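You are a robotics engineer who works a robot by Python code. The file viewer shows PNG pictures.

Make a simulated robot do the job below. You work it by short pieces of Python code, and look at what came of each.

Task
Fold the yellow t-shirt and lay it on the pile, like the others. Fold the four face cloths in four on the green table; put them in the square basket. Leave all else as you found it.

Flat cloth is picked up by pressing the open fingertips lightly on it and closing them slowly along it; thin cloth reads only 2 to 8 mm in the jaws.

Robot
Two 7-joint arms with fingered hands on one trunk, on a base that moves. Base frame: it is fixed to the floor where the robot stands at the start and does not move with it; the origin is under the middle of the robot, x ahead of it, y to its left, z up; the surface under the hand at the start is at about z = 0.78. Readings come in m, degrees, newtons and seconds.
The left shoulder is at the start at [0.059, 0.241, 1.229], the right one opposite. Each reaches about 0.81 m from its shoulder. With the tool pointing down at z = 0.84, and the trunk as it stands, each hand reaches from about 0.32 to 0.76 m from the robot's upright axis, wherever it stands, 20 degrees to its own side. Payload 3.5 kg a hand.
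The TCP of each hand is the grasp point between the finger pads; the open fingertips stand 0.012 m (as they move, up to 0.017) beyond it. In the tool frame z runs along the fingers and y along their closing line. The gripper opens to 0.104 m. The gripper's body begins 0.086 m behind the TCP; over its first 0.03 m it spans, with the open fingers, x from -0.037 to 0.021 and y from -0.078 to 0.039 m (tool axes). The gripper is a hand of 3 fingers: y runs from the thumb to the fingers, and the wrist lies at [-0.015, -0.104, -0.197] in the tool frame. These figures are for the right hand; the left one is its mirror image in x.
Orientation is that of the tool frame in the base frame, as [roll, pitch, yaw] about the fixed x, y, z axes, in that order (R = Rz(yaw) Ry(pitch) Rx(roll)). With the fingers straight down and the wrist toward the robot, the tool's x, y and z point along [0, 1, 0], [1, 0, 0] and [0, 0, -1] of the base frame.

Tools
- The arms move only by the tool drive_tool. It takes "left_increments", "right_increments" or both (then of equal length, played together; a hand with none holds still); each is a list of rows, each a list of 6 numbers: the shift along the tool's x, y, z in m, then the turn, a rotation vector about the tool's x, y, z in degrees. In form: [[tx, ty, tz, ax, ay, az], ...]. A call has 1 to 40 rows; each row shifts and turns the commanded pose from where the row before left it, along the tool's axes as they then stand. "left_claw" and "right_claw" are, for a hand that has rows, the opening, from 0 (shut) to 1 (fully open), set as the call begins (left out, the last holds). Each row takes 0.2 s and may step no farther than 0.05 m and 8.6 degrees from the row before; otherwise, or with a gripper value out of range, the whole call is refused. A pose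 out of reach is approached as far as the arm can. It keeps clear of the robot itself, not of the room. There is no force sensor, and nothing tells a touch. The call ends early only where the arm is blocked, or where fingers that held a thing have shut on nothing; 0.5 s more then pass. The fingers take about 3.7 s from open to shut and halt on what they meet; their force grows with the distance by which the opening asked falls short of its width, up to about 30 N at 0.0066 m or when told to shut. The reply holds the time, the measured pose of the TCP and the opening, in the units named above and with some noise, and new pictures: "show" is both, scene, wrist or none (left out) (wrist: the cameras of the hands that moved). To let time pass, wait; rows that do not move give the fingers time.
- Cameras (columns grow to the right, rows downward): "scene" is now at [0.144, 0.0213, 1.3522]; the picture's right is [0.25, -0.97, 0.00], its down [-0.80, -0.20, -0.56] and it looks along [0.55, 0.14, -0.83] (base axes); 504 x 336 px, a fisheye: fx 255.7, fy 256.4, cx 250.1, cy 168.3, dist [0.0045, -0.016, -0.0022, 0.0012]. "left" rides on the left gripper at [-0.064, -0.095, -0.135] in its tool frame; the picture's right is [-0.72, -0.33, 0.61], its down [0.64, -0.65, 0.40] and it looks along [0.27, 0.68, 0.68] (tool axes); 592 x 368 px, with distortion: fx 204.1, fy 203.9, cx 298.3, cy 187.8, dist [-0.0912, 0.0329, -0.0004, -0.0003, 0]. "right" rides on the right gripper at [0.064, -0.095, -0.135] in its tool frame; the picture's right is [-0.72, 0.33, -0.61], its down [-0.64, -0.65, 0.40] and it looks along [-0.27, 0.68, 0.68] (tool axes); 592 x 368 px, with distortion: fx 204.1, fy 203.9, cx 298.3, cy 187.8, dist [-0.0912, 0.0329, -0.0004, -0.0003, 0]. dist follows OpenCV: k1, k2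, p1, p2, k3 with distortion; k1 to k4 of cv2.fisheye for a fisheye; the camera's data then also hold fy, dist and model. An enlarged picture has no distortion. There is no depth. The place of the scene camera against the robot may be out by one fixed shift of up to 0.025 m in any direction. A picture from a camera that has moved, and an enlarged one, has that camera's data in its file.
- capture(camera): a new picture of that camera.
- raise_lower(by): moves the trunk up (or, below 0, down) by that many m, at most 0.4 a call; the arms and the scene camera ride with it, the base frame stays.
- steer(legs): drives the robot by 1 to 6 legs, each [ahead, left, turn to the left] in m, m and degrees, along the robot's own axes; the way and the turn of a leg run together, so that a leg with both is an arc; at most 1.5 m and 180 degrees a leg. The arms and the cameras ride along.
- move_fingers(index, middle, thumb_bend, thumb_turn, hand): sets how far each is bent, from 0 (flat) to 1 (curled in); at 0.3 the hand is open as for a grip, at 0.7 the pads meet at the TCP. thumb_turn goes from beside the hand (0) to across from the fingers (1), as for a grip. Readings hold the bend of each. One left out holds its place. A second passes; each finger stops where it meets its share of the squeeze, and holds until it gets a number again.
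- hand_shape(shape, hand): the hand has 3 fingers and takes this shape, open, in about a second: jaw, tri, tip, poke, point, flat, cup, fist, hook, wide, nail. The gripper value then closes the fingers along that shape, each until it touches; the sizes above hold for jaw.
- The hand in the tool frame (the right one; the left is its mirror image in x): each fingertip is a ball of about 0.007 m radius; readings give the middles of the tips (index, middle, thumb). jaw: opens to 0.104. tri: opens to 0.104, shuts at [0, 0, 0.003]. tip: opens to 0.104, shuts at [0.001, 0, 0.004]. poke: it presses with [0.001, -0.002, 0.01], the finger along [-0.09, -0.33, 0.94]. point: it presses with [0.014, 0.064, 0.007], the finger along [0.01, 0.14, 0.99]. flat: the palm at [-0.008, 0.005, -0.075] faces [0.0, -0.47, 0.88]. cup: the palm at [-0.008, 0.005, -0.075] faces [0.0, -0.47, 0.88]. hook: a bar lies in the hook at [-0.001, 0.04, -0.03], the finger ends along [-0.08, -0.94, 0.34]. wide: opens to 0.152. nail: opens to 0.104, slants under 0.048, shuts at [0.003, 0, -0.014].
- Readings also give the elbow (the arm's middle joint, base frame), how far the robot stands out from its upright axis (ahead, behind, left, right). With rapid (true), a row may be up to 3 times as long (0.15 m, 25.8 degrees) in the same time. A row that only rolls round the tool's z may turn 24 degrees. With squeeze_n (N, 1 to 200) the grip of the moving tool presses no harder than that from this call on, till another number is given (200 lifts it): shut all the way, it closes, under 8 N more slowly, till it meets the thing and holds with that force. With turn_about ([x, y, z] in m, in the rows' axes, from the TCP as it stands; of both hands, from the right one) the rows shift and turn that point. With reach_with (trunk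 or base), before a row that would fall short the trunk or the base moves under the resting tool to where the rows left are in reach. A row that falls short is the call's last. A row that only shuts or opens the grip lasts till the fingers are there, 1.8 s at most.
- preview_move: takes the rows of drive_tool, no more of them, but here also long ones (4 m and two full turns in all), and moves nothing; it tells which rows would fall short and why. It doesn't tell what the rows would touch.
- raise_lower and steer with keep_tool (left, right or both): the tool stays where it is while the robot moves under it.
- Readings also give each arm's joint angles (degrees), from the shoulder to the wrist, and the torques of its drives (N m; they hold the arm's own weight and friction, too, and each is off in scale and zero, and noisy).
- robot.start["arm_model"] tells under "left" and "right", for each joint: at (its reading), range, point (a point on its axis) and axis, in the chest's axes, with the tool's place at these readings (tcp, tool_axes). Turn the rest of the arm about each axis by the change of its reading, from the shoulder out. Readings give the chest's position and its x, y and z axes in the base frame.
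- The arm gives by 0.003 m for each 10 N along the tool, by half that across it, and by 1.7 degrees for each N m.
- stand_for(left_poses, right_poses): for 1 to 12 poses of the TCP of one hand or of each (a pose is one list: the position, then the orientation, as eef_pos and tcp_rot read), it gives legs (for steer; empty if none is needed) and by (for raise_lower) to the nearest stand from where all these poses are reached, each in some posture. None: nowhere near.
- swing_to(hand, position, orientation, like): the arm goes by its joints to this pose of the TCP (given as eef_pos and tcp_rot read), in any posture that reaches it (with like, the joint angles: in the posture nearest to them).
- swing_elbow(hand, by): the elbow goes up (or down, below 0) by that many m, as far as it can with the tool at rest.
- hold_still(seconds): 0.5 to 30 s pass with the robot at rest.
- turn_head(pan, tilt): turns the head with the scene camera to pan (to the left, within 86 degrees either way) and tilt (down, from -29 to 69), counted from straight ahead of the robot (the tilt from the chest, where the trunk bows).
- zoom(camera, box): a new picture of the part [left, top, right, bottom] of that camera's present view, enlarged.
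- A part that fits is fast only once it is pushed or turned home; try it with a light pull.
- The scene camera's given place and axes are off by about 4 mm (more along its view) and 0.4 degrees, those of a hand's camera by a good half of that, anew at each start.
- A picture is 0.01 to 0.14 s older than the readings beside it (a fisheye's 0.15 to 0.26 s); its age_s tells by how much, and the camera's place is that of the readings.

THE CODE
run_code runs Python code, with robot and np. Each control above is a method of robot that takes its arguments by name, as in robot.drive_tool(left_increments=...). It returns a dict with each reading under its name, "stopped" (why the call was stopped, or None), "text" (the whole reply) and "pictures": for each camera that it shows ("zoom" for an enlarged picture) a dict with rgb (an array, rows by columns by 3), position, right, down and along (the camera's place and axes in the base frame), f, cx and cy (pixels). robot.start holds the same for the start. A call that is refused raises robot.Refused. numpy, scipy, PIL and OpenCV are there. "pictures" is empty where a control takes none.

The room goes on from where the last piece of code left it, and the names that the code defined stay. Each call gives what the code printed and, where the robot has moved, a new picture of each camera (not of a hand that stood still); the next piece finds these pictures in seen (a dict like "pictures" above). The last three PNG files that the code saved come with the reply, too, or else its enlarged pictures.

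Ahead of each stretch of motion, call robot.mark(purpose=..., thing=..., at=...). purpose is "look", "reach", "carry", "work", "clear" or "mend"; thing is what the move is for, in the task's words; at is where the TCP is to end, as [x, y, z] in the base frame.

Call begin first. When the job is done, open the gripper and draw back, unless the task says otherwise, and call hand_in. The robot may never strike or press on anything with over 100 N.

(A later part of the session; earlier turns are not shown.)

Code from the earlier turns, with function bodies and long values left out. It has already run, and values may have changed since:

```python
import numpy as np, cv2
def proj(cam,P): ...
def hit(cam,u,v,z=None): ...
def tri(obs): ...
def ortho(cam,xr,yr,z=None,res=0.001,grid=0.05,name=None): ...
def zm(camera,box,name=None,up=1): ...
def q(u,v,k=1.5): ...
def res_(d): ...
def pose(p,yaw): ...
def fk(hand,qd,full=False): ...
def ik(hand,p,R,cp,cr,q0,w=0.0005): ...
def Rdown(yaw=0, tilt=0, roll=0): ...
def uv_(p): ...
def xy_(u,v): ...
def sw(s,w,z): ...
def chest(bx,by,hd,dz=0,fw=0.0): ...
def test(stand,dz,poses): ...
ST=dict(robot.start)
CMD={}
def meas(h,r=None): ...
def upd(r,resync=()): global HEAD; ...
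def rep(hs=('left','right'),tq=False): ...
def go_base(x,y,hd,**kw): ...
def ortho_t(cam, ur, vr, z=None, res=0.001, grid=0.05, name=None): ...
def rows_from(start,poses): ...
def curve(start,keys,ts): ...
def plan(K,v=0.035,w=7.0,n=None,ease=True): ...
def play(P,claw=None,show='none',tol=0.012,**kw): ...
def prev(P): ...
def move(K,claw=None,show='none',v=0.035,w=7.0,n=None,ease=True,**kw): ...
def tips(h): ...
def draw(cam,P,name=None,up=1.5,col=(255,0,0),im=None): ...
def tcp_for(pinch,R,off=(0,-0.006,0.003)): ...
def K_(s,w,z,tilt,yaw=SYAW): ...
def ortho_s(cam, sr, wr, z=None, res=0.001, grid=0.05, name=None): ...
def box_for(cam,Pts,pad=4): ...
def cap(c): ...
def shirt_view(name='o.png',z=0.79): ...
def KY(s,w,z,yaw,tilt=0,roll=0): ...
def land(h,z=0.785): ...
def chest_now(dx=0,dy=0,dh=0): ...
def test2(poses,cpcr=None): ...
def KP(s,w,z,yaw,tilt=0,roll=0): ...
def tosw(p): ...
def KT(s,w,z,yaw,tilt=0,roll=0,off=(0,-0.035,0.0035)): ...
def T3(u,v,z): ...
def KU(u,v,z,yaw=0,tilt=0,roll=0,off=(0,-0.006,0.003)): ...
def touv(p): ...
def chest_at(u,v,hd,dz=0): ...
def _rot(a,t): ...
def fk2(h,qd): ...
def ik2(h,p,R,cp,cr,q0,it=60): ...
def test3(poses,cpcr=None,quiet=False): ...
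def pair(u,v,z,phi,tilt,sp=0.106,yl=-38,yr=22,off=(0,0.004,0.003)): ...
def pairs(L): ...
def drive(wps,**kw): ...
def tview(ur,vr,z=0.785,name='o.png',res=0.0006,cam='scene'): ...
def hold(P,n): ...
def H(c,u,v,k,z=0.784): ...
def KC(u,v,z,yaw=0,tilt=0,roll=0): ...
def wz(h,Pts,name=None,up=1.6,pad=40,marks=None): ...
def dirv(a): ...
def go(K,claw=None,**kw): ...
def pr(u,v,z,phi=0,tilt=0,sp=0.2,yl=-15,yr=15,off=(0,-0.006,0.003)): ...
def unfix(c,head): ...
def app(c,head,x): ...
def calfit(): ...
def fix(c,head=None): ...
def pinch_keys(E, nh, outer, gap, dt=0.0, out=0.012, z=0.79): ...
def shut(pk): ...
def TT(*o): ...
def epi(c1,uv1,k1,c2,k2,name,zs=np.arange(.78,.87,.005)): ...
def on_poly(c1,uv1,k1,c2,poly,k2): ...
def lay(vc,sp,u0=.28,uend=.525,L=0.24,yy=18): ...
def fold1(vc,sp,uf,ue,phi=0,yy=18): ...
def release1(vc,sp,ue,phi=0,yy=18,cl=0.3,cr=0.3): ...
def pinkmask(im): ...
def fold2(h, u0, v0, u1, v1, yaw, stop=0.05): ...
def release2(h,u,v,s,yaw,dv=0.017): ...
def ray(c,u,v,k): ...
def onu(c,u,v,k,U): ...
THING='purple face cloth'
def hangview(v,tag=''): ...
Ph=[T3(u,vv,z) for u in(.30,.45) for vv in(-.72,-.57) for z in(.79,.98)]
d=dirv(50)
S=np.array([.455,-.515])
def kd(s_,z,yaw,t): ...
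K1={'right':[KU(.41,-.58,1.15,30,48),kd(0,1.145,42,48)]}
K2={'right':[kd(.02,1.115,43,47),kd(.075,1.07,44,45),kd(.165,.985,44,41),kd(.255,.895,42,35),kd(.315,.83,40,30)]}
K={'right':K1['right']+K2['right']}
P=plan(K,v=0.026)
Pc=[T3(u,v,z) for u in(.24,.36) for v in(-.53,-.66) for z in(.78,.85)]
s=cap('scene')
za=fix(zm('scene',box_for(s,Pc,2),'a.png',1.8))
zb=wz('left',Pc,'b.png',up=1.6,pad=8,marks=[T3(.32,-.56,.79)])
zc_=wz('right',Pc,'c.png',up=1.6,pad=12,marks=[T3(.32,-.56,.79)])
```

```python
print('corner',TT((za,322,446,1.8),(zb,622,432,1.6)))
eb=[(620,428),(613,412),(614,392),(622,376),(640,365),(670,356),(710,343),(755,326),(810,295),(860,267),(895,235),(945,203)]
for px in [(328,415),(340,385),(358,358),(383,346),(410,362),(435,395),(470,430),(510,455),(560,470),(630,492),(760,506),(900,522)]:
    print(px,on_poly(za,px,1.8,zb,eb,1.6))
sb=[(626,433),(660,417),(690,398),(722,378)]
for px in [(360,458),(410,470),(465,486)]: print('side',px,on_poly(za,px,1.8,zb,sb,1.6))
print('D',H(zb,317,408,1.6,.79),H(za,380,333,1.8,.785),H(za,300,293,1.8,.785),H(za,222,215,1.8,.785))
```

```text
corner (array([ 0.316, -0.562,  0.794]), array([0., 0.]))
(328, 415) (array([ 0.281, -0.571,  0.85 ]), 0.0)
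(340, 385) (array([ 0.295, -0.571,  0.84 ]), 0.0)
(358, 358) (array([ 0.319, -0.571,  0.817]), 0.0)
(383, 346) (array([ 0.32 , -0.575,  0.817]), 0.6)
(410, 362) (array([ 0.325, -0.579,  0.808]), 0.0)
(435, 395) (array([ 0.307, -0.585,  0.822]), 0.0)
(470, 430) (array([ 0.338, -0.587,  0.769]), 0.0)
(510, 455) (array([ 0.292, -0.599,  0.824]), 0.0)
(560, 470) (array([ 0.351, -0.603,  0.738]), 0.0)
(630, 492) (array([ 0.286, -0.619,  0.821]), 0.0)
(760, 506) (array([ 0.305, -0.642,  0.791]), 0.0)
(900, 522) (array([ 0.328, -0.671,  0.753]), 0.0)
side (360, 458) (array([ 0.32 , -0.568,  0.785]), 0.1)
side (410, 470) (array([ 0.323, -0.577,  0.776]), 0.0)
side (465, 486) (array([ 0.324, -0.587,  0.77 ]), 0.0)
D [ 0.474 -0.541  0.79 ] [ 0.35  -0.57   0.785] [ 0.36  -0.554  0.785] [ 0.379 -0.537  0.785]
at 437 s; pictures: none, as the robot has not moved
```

```python
ec=[(497,310),(503,305),(508,320),(520,350),(545,400),(577,450),(615,465),(650,510),(668,560)]
for px in [(383,346),(410,362),(435,395),(470,430),(510,455),(560,470),(630,492),(760,506),(900,522)]:
    print(px,on_poly(za,px,1.8,zc_,ec,1.6))
for px in [(622,376),(640,365),(670,356),(710,343),(755,326),(810,295),(860,267)]: print('L',px,on_poly(zb,px,1.6,zc_,ec,1.6))
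print('arch',TT((za,378,338,1.8),(zb,620,374,1.6),(zc_,502,304,1.6)),'corner',TT((za,322,446,1.8),(zb,622,432,1.6),(zc_,464,337,1.6)))
```

```text
(383, 346) (array([ 0.33 , -0.574,  0.806]), 0.0)
(410, 362) (array([ 0.324, -0.579,  0.809]), 0.0)
(435, 395) (array([ 0.311, -0.585,  0.816]), 0.0)
(470, 430) (array([ 0.298, -0.592,  0.823]), 0.0)
(510, 455) (array([ 0.29 , -0.599,  0.826]), 0.0)
(560, 470) (array([ 0.287, -0.608,  0.826]), 0.0)
(630, 492) (array([ 0.282, -0.619,  0.827]), 0.0)
(760, 506) (array([ 0.281, -0.641,  0.825]), 0.1)
(900, 522) (array([ 0.277, -0.665,  0.825]), 0.0)
L (622, 376) (array([ 0.327, -0.583,  0.806]), 0.0)
L (640, 365) (array([ 0.324, -0.59 ,  0.807]), 0.0)
L (670, 356) (array([ 0.313, -0.591,  0.813]), 0.0)
L (710, 343) (array([ 0.301, -0.593,  0.821]), 0.0)
L (755, 326) (array([ 0.29 , -0.598,  0.826]), 0.0)
L (810, 295) (array([ 0.283, -0.612,  0.828]), 0.0)
L (860, 267) (array([ 0.277, -0.625,  0.829]), 0.0)
arch (array([ 0.318, -0.573,  0.819]), array([3.1, 1.6, 4.6])) corner (array([ 0.317, -0.563,  0.793]), array([0.7, 0.5, 0.9]))
at 437 s; pictures: none, as the robot has not moved
```

```python
G=KU(.3235,-.576,.7975,4,2,-30,off=(0,0,0.003))
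def back(K,d): return (K[0]-K[1][:,2]*d,K[1])
robot.mark(purpose='reach',thing=THING,at=[float(x) for x in G[0]])
go({'left':[KC(.305,-.45,.92,-4,8,-16),back(G,0.034)]},claw={'left':0.265},v=0.03); rep()
def tipsat(h,K): return np.array(ST[h+'_fingertips'])@K[1].T+K[0]
print(touv(tipsat('left',G)))
s=cap('scene'); za=fix(zm('scene',box_for(s,Pc,2))); draw(za,tipsat('left',G),'a.png',up=1.8)
zb=wz('left',Pc,'b.png',up=1.6,pad=8,marks=tipsat('left',G))
zc_=wz('right',Pc,'c.png',up=1.6,pad=12,marks=tipsat('left',G))
```

```text
left [ 0.7894 -0.1101  0.8287] off [-0.2  0.  -0.8] rot 0.0 gap 0.0272 q [71, 42, -81, 114, 28, -56, 98] elb [0.447, 0.144, 1.008]
right [ 0.7936 -0.3159  0.8363] off [-1.1  1.1  0.7] rot 0.3 gap 0.0 q [57, 64, -78, 129, -2, -27, 66] elb [0.666, -0.756, 1.019]
t 440.0 base [0.3014, -0.3545, 19.3] chest [0.3701, -0.3313, 1.1295] [0.9242, 0.3273, -0.1968]
[[ 0.344 -0.58   0.8  ]
 [ 0.343 -0.565  0.793]
 [ 0.302 -0.578  0.797]]
at 440 s; pictures: scene, left, a.png, b.png, c.png
```

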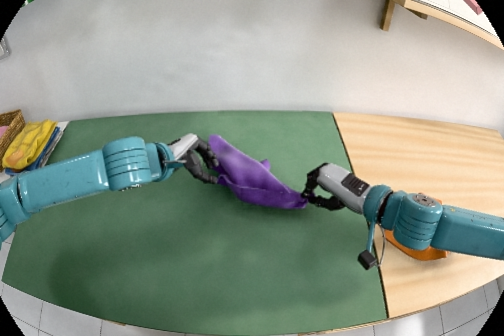

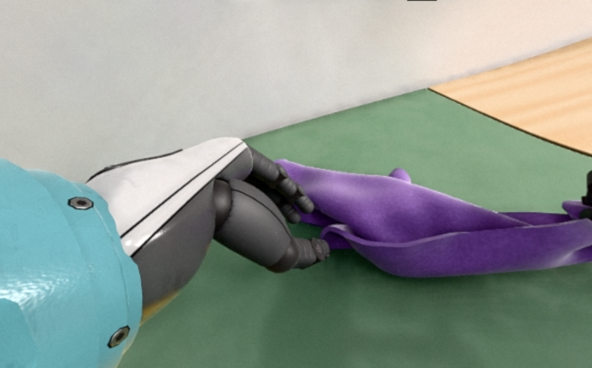

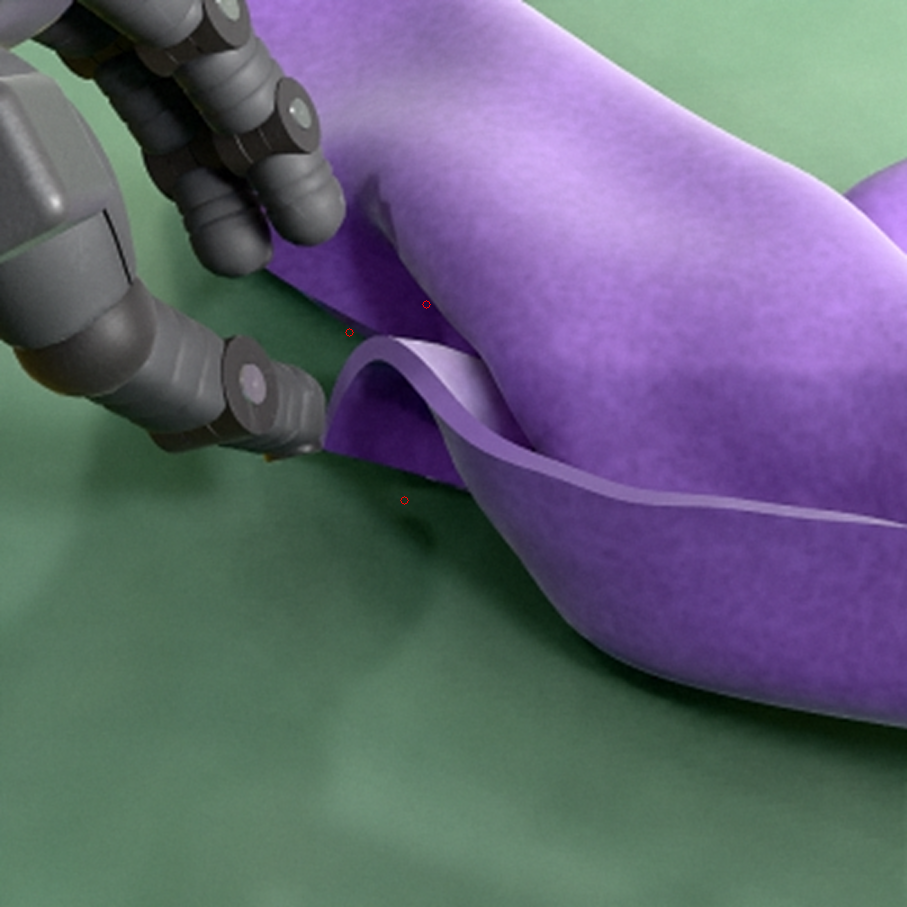

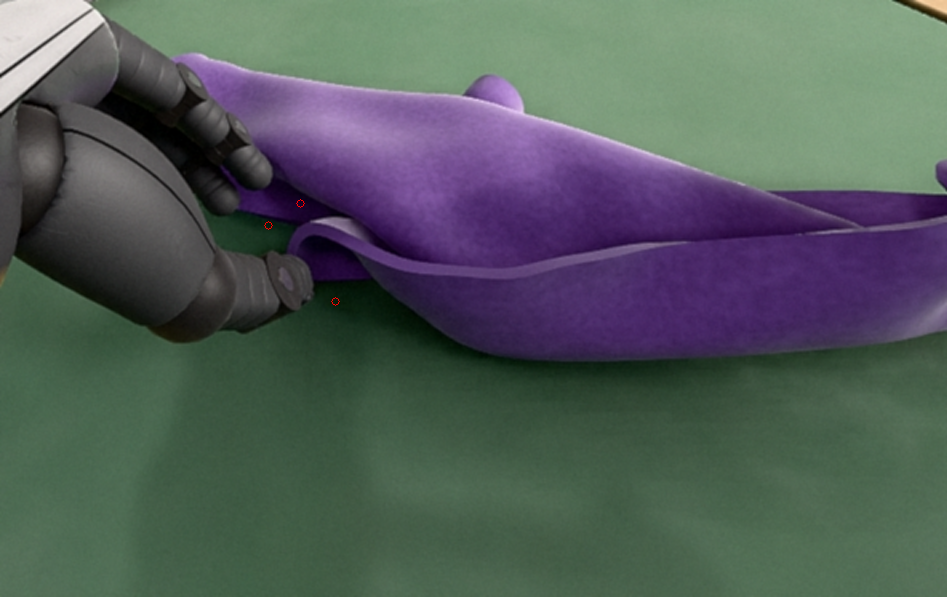

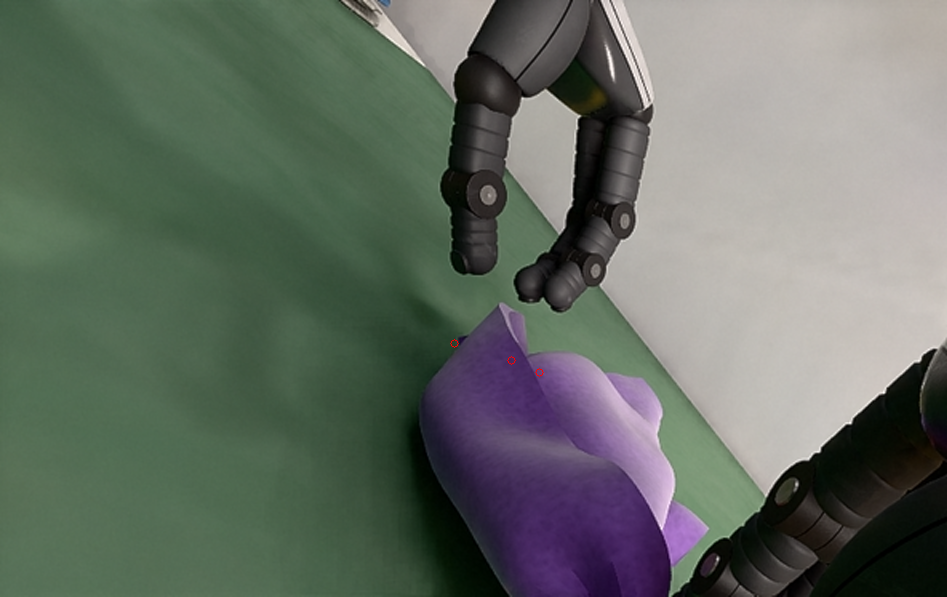

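```python
G=KU(.3228,-.5755,.798,4,2,-30,off=(0,0,0.003))
go({'left':[G]},v=0.011); rep(('left',))
s=cap('scene'); za=fix(zm('scene',box_for(s,Pc,2),'a.png',1.5))
go({'left':[G]},n=6,ease=False,claw={'left':0}); rep(('left',))
s=cap('scene'); za=fix(zm('scene',box_for(s,Pc,2),'b.png',1.5))
zb=wz('left',Pc,'c.png',up=1.6,pad=8,marks=tips('left'))
```

```text
left [ 0.7966 -0.1254  0.8004] off [-0.1 -0.5 -0.2] rot 0.0 gap 0.0272 q [68, 38, -81, 110, 23, -55, 99] elb [0.455, 0.129, 0.989]
t 441.3 base [0.3014, -0.3545, 19.3] chest [0.3702, -0.3314, 1.1295] [0.9242, 0.3273, -0.1969]
left [ 0.7966 -0.1252  0.8006] off [-0.1 -0.3  0. ] rot 0.0 gap 0.0 q [68, 38, -81, 110, 23, -55, 99] elb [0.455, 0.129, 0.989]
t 444.1 base [0.3014, -0.3545, 19.3] chest [0.3701, -0.3314, 1.1295] [0.9242, 0.3273, -0.1969]
at 444 s; pictures: scene, left, a.png, b.png, c.png
```

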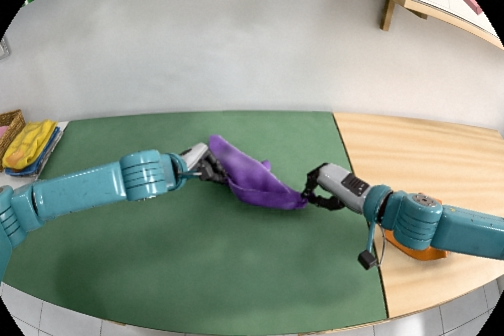

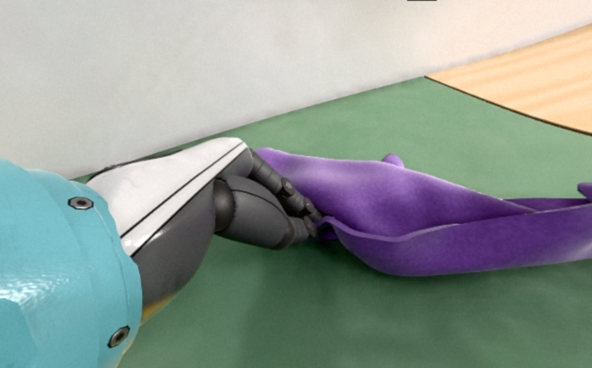

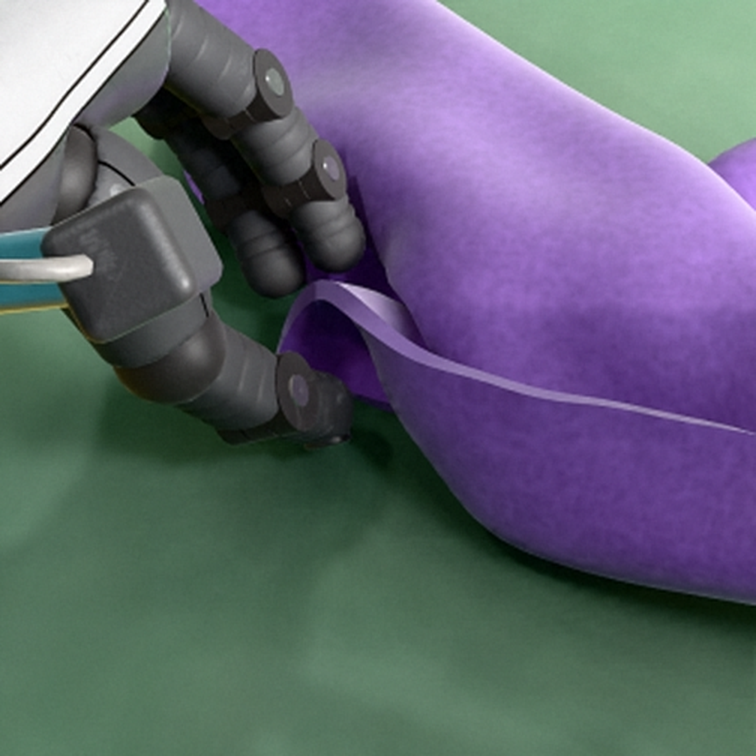

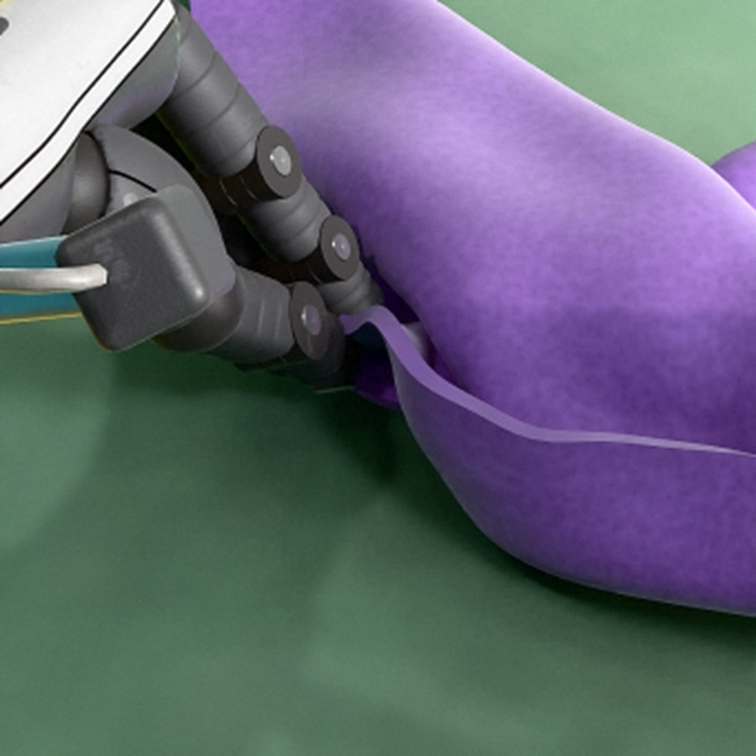

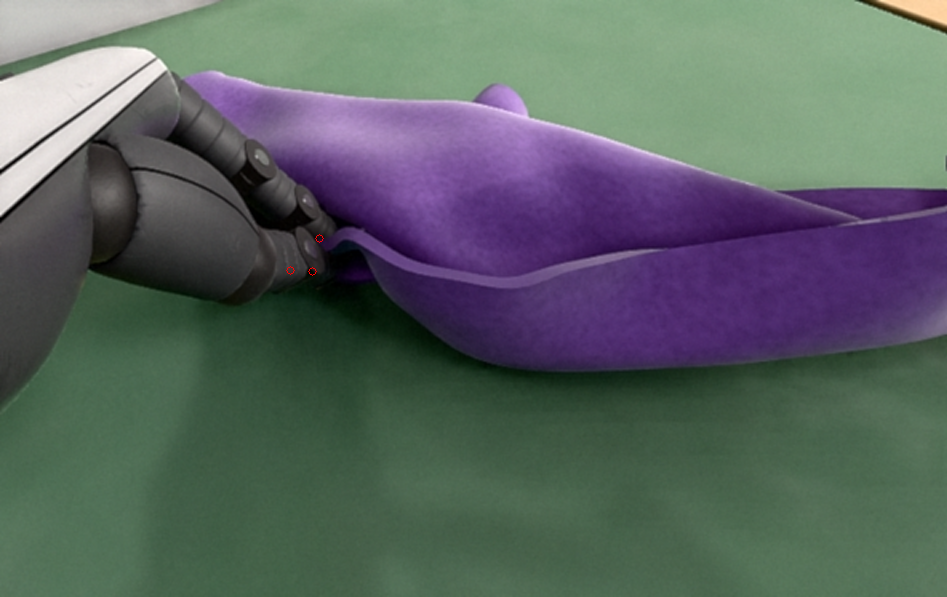

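```python
vc=-.545; sp=.221
Kh=pairs([pr(.31,vc,1.075,0,34,sp,-18,18)])
K={'left':[KU(.315,-.545,.86,0,10,-22,off=(0,-.002,.003)),KU(.31,-.475,.98,-10,24,-8)]+Kh['left'],
   'right':[KU(.275,-.745,.875,34,30),KU(.30,-.69,.985,24,32)]+Kh['right']}
robot.mark(purpose='work',thing=THING,at=[float(x) for x in Kh['right'][0][0]])
go(K,v=0.025); rep()
s=cap('scene'); za=fix(zm('scene',box_for(s,[T3(.31,vc+dv,z) for dv in(-.16,.16) for z in(.8,1.11)],3),'a.png',1.7))
```

```text
left [0.7403 0.0018 1.0811] off [-0.4 -0.3  0.3] rot 0.3 gap 0.0 q [98, 68, -71, 137, 41, -60, 64] elb [0.348, 0.202, 1.126]
right [ 0.8136 -0.2025  1.0817] off [-1.6  1.3  0.9] rot 0.1 gap 0.0 q [93, 30, -68, 130, 27, -88, 70] elb [0.769, -0.58, 1.098]
t 447.6 base [0.3014, -0.3545, 19.3] chest [0.3699, -0.3315, 1.1303] [0.9243, 0.3274, -0.1961]
at 448 s; pictures: scene, right, left, a.png
```

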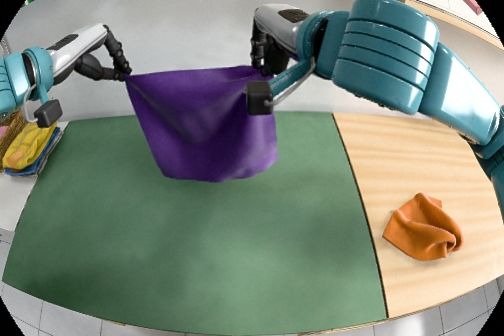

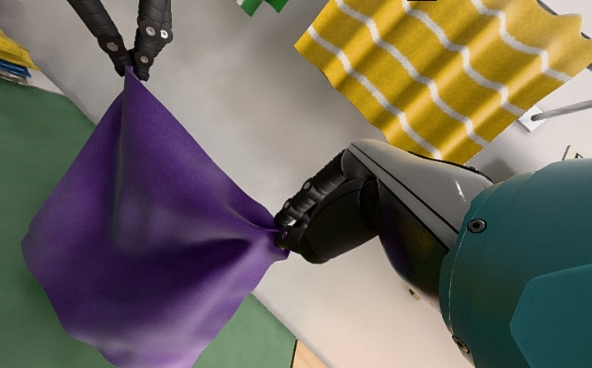

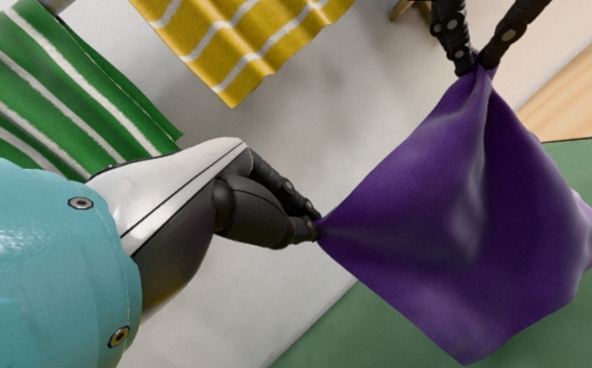

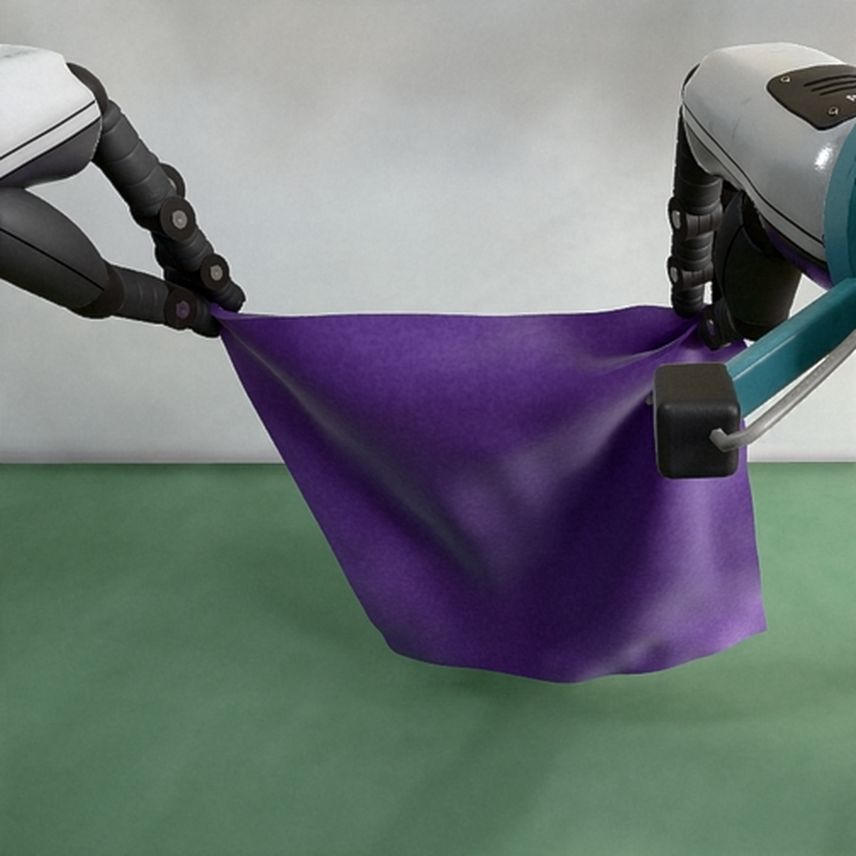

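```python
Ph=[T3(.31,vc+dv,z) for dv in(-.16,.16) for z in(.8,1.11)]
s=cap('scene'); za=fix(zm('scene',box_for(s,Ph,3),'a.png',1.7))
zr=wz('right',Ph,'b.png',up=1.5,pad=0,marks=tips('left'))
zl=zm('left',[270,170,380,270],'c.png',1.2)
```

```text
at 452 s; pictures: a.png, b.png, c.png
```

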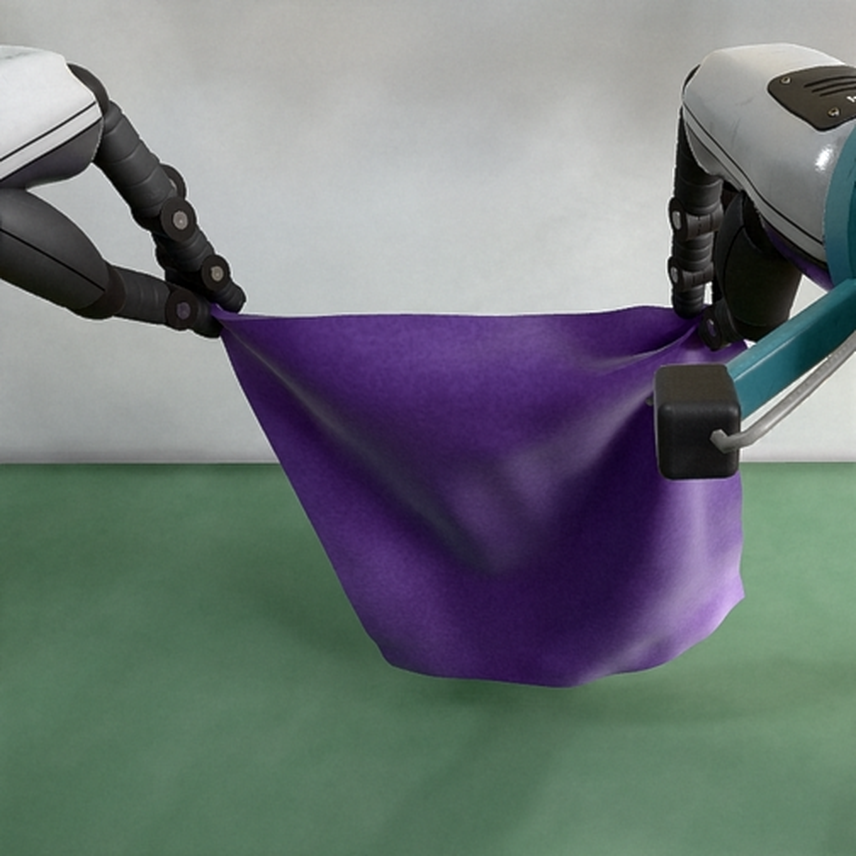

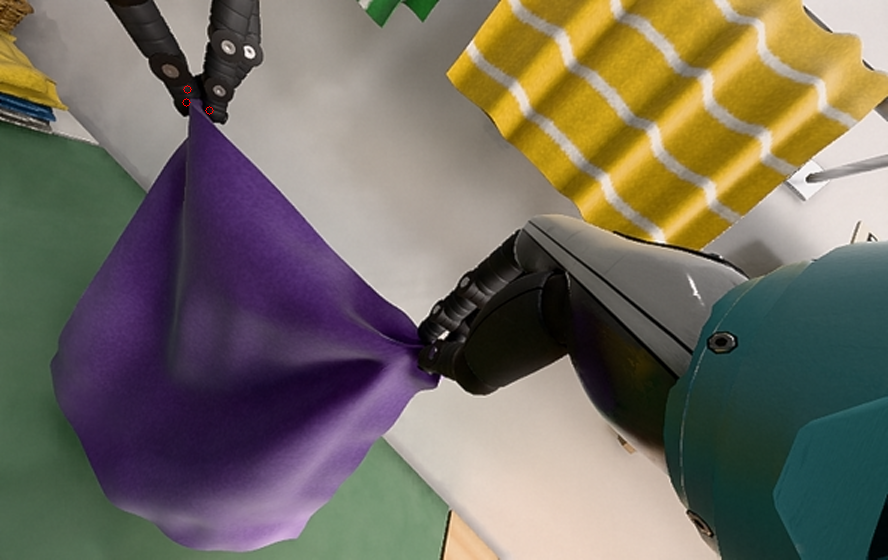

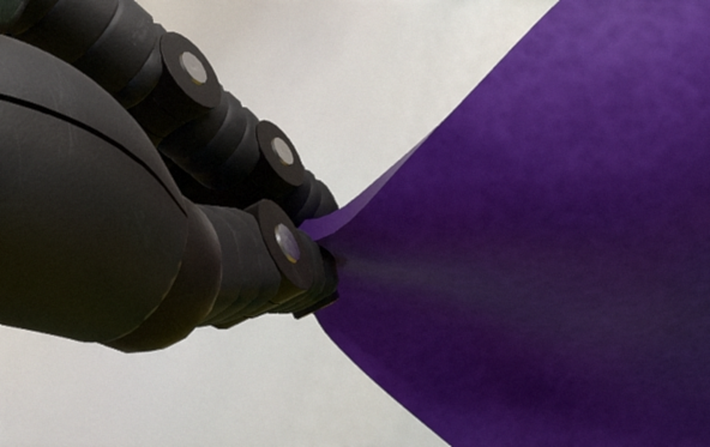

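```python
print(TT((za,388,663,1.7),(zr,52,372,1.5)),TT((za,744,597,1.7),(zr,297,538,1.5)),TT((za,575,686,1.7),(zr,110,503,1.5)))
robot.hold_still(seconds=0.5) if False else None
import time
for i in range(2):
    time.sleep(1.2)
    s=cap('scene'); za=fix(zm('scene',box_for(s,Ph,3),'a.png',1.7))
zr=wz('right',Ph,'b.png',up=1.5,pad=0,marks=tips('left'))
zl=zm('left',[300,40,592,368],'c.png',1.5)
```

```text
(array([ 0.331, -0.441,  0.808]), array([1.3, 1.3])) (array([ 0.331, -0.685,  0.878]), array([0.9, 0.9])) (array([ 0.29 , -0.575,  0.839]), array([1.7, 1.7]))
at 452 s; pictures: a.png, b.png, c.png
```

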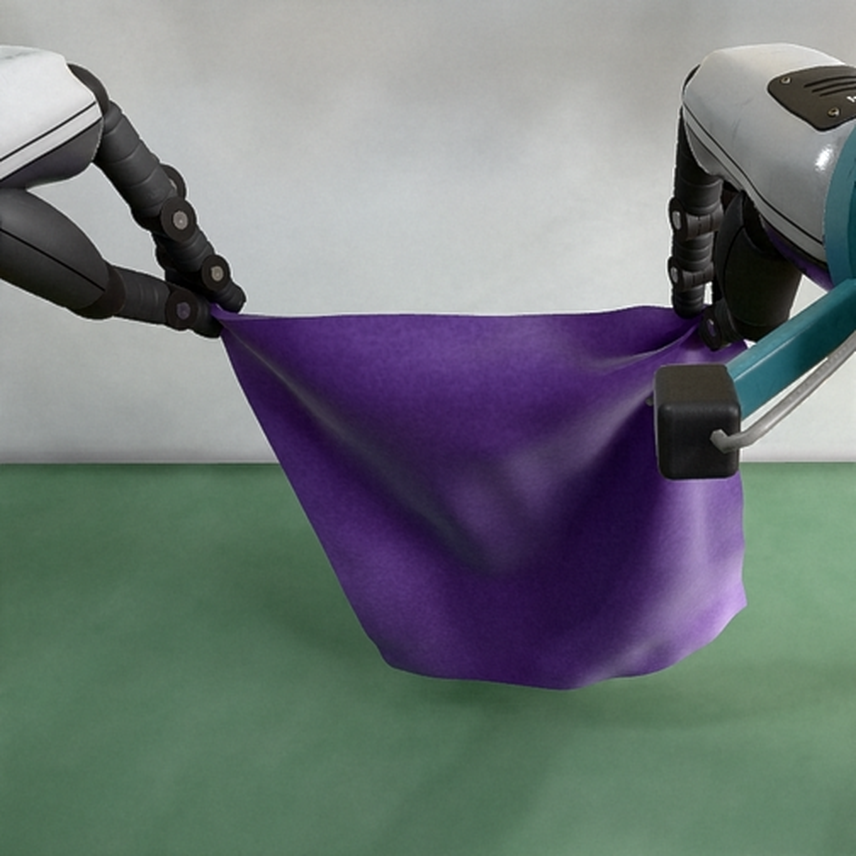

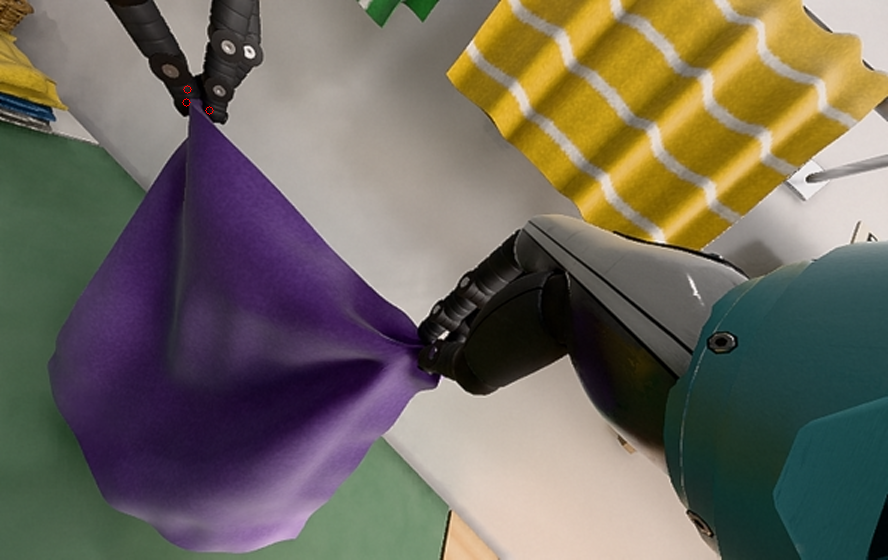

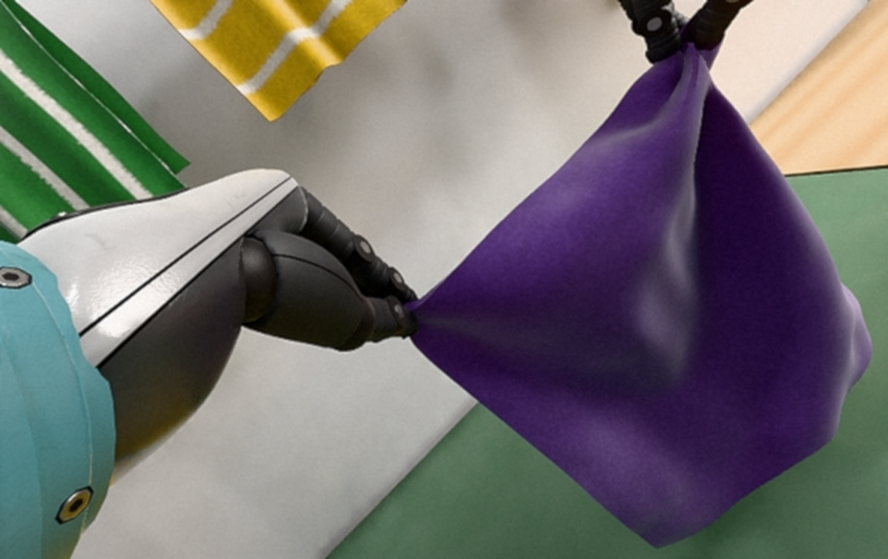

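```python
sp=.226; vl,vr=vc+sp/2,vc-sp/2
rows=[(.288,1.062,.288,1.039,29),(.296,1.043,.296,1.019,26),(.34,1.030,.338,1.007,21),(.415,.972,.408,.955,15),(.49,.885,.475,.873,10),(.535,.835,.514,.835,10)]
K={'left':[KU(a,vl,b,-18,t) for a,b,c,d,t in rows],'right':[KU(c,vr,d,18,t) for a,b,c,d,t in rows]}
robot.mark(purpose='work',thing=THING,at=[float(x) for x in K['right'][-1][0]])
go(K,v=0.022); rep()
zc=tview((.20,.60),(-.75,-.35))
```

```text
left [0.9525 0.0798 0.8382] off [-1.  -1.3 -0.8] rot 0.2 gap 0.0 q [86, 24, -82, 49, 70, -36, 11] elb [0.538, 0.086, 1.055]
right [ 1.0085 -0.1345  0.84  ] off [-1.   0.9  1. ] rot 0.2 gap 0.0 q [84, 5, -75, 46, 46, -44, 31] elb [0.743, -0.454, 1.041]
t 456.0 base [0.3014, -0.3545, 19.3] chest [0.3703, -0.3313, 1.1291] [0.9241, 0.3273, -0.1973]
at 456 s; pictures: scene, right, left, o.png
```

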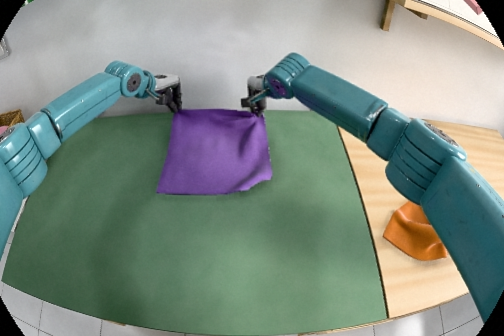

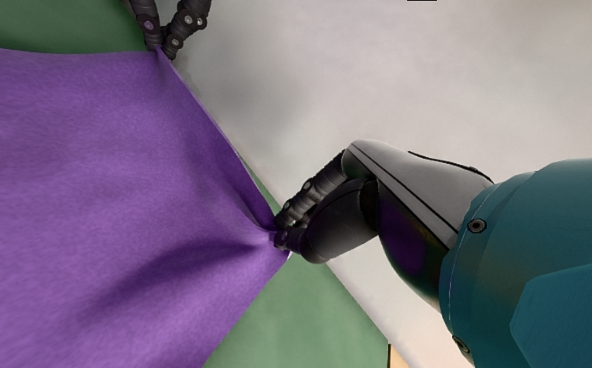

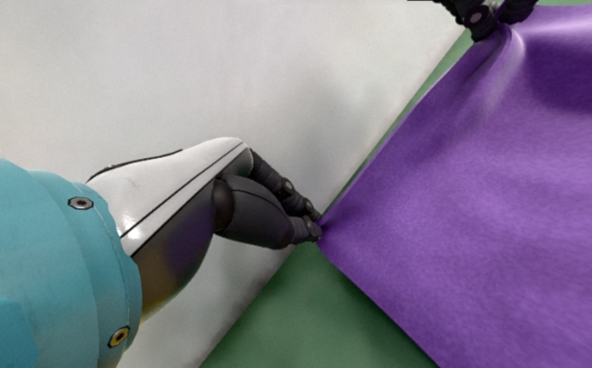

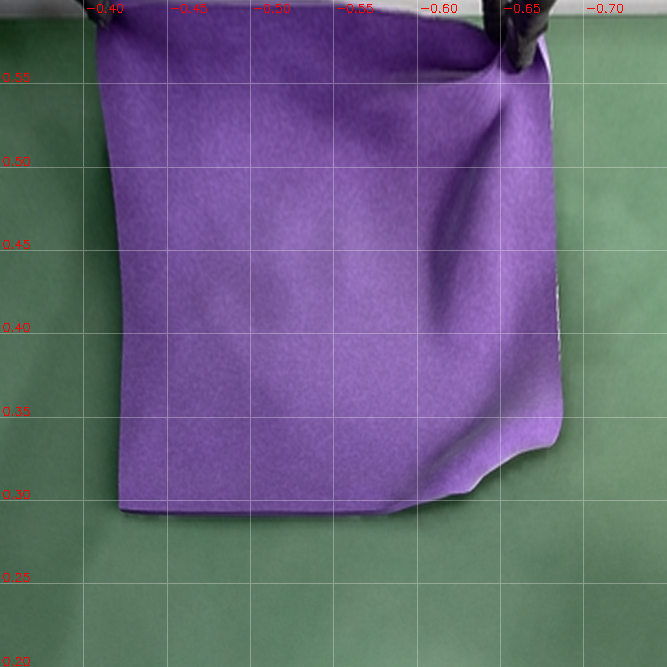

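```python
Pc=[T3(u,v,z) for u in(.27,.40) for v in(-.56,-.72) for z in(.78,.81)]
s=cap('scene'); za=fix(zm('scene',box_for(s,Pc,2),'a.png',1.8))
zr=zm('right',[0,150,250,368],'b.png',1.3)
```

```text
at 456 s; pictures: a.png, b.png
```

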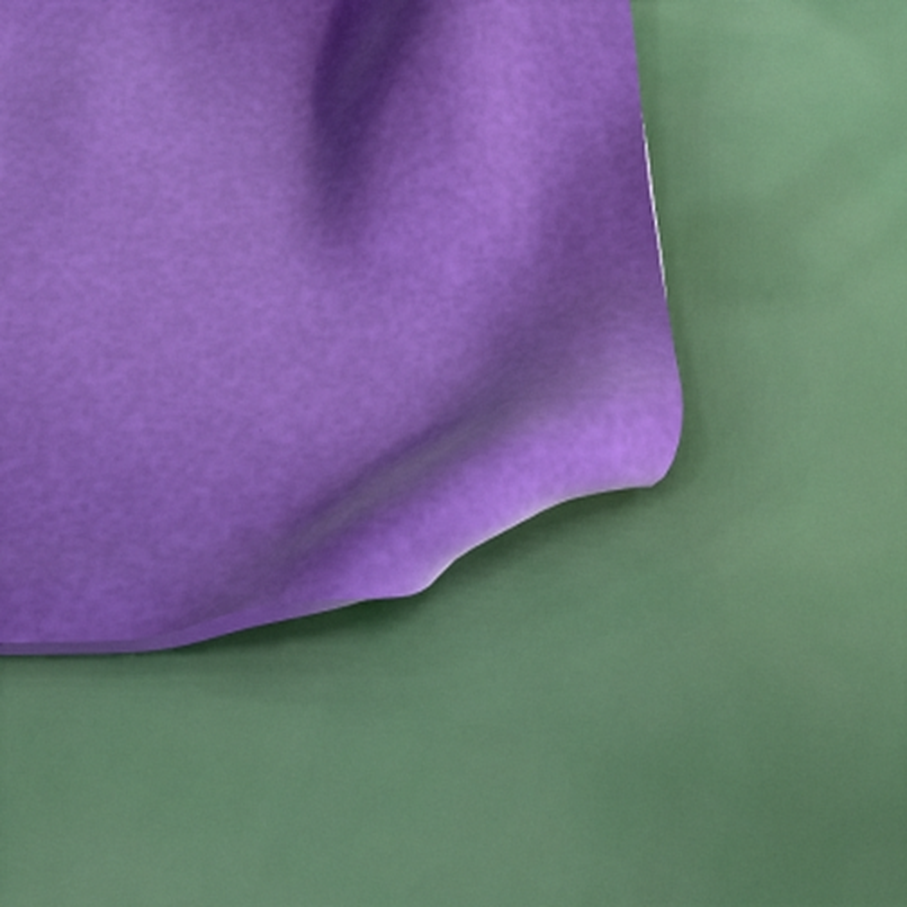

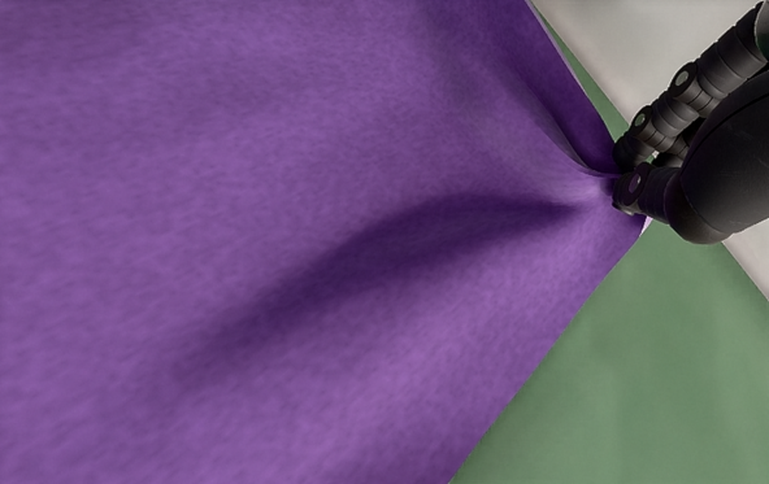

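```python
ul,ur=.300,.314
L=[(.535-.03,.877,13),((.535+ul)/2+.005,.902,19),(ul+.048,.855,26),(ul,.803,31)]
R=[(.514-.03,.870,13),((.514+ur)/2+.005,.890,19),(ur+.042,.852,26),(ur,.807,31)]
K={'left':[KU(a,vl,b,-18,t) for a,b,t in L],'right':[KU(a,vr,b,18,t) for a,b,t in R]}
robot.mark(purpose='work',thing=THING,at=[float(x) for x in K['right'][-1][0]])
go(K,v=0.024); rep()
zc=tview((.22,.52),(-.75,-.35))
```

```text
left [0.7308 0.0018 0.8085] off [ 0.1  0.8 -0.2] rot 0.4 gap 0.0 q [50, 62, -74, 124, -17, -44, 84] elb [0.328, 0.177, 1.0]
right [ 0.8185 -0.2035  0.8142] off [-1.6  1.1  1.5] rot 0.3 gap 0.0 q [58, 32, -82, 115, -15, -65, 77] elb [0.702, -0.61, 0.942]
t 460.1 base [0.3014, -0.3545, 19.3] chest [0.3701, -0.3314, 1.1296] [0.9242, 0.3273, -0.1967]
at 460 s; pictures: scene, right, left, o.png
```

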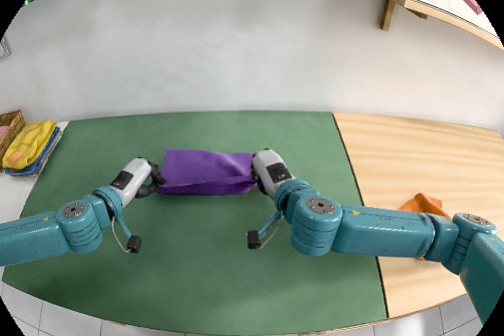

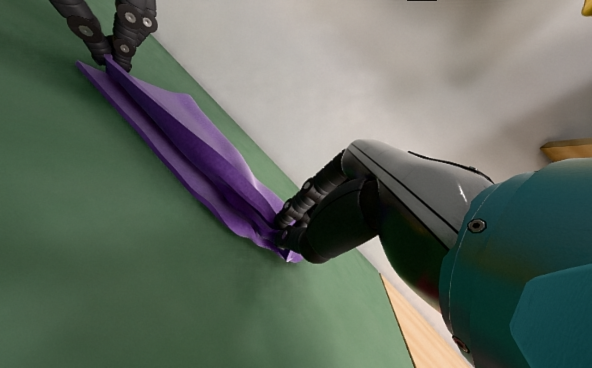

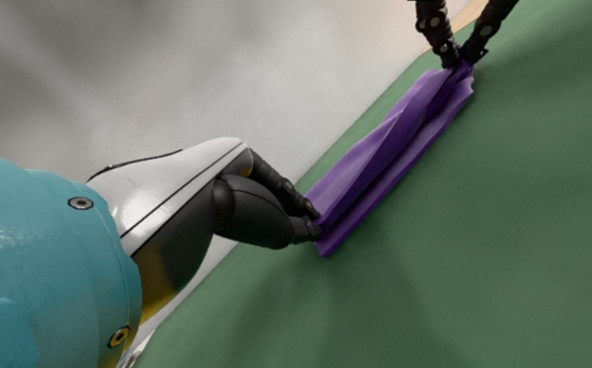

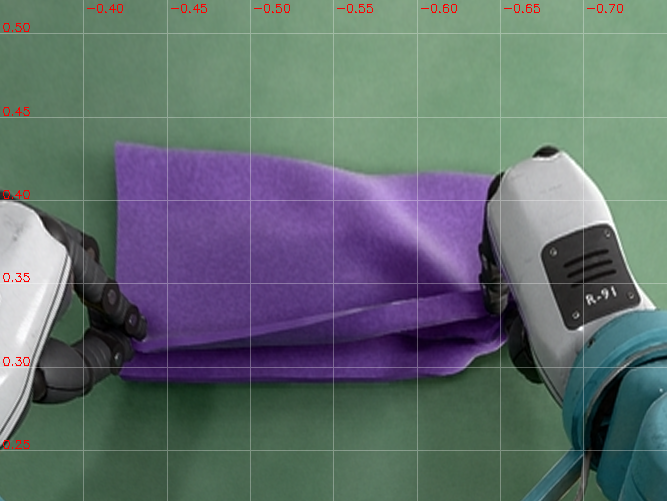

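```python
ul,ur=.289,.331
go({'left':[KU(.295,vl+.001,.805,-18,31),KU(ul,vl+.002,.801,-18,31)],'right':[KU(.326,vr,.812,18,31),KU(ur,vr,.805,18,33)]},v=0.008,ease=False); rep()
zc=tview((.22,.52),(-.75,-.35))
```

```text
left [ 7.195e-01 -4.000e-04  8.065e-01] off [-0.2  0.4 -0.2] rot 0.4 gap 0.0 q [49, 63, -76, 125, -19, -45, 86] elb [0.322, 0.178, 1.003]
right [ 0.8337 -0.1978  0.8126] off [-2.2  1.2  1.8] rot 0.1 gap 0.0 q [59, 31, -82, 112, -16, -62, 80] elb [0.705, -0.608, 0.944]
t 461.5 base [0.3014, -0.3545, 19.3] chest [0.3698, -0.3315, 1.1301] [0.9243, 0.3274, -0.1961]
at 462 s; pictures: scene, right, left, o.png
```

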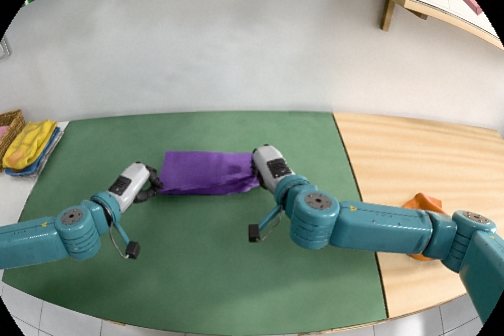

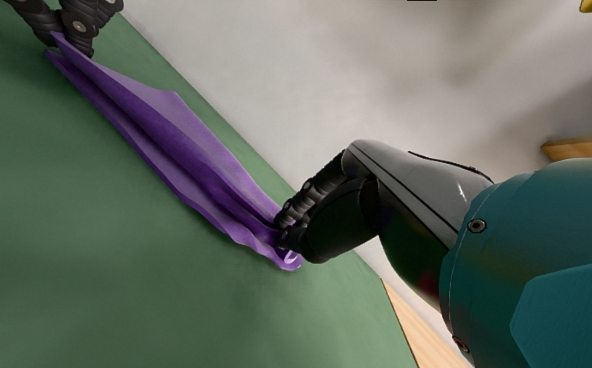

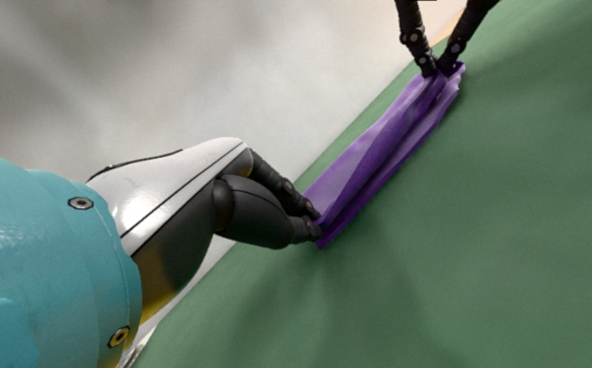

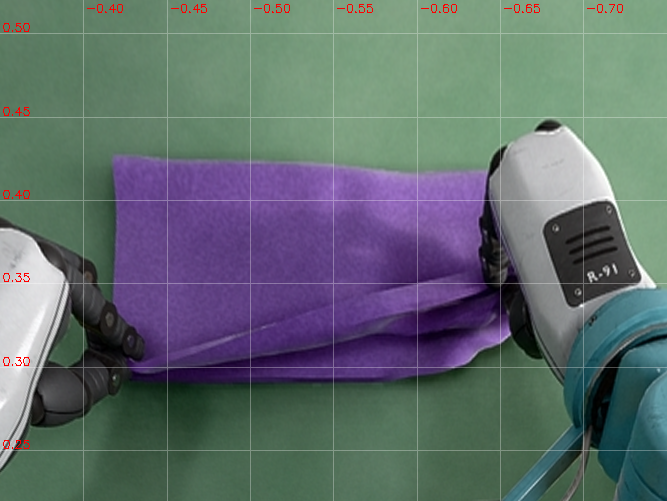

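```python
robot.mark(purpose='clear',thing=THING,at=[float(x) for x in T3(.29,vr-.01,.855)])
K={'left':[KU(ul-.001,vl+.003,.803,-18,31),KU(ul-.006,vl+.008,.816,-18,29),KU(ul-.008,vl+.012,.855,-20,20)],
   'right':[KU(ur-.002,vr,.808,18,33),KU(ur-.024,vr-.003,.818,18,31),KU(ur-.044,vr-.008,.855,18,24)]}
go(K,v=0.012,ease=False,wait=2,claw={'left':0.385,'right':0.33}); rep()
zc=tview((.22,.52),(-.75,-.35))
Pc=[T3(u,v,z) for u in(.27,.43) for v in(-.58,-.72) for z in(.78,.82)]
zr=wz('right',Pc,'b.png',up=1.4,pad=5,marks=[T3(.3,-.69,.785)])
```

```text
left [0.7095 0.0059 0.8604] off [-0.3  0.2  0.5] rot 0.2 gap 0.0409 q [66, 68, -76, 132, 16, -49, 66] elb [0.328, 0.195, 1.051]
right [ 0.7966 -0.2201  0.861 ] off [-1.3  0.8  0.8] rot 0.1 gap 0.0355 q [64, 33, -78, 126, 2, -76, 71] elb [0.72, -0.613, 0.968]
t 464.7 base [0.3014, -0.3545, 19.3] chest [0.3699, -0.3314, 1.1301] [0.9243, 0.3273, -0.1962]
at 465 s; pictures: scene, right, left, o.png, b.png
```

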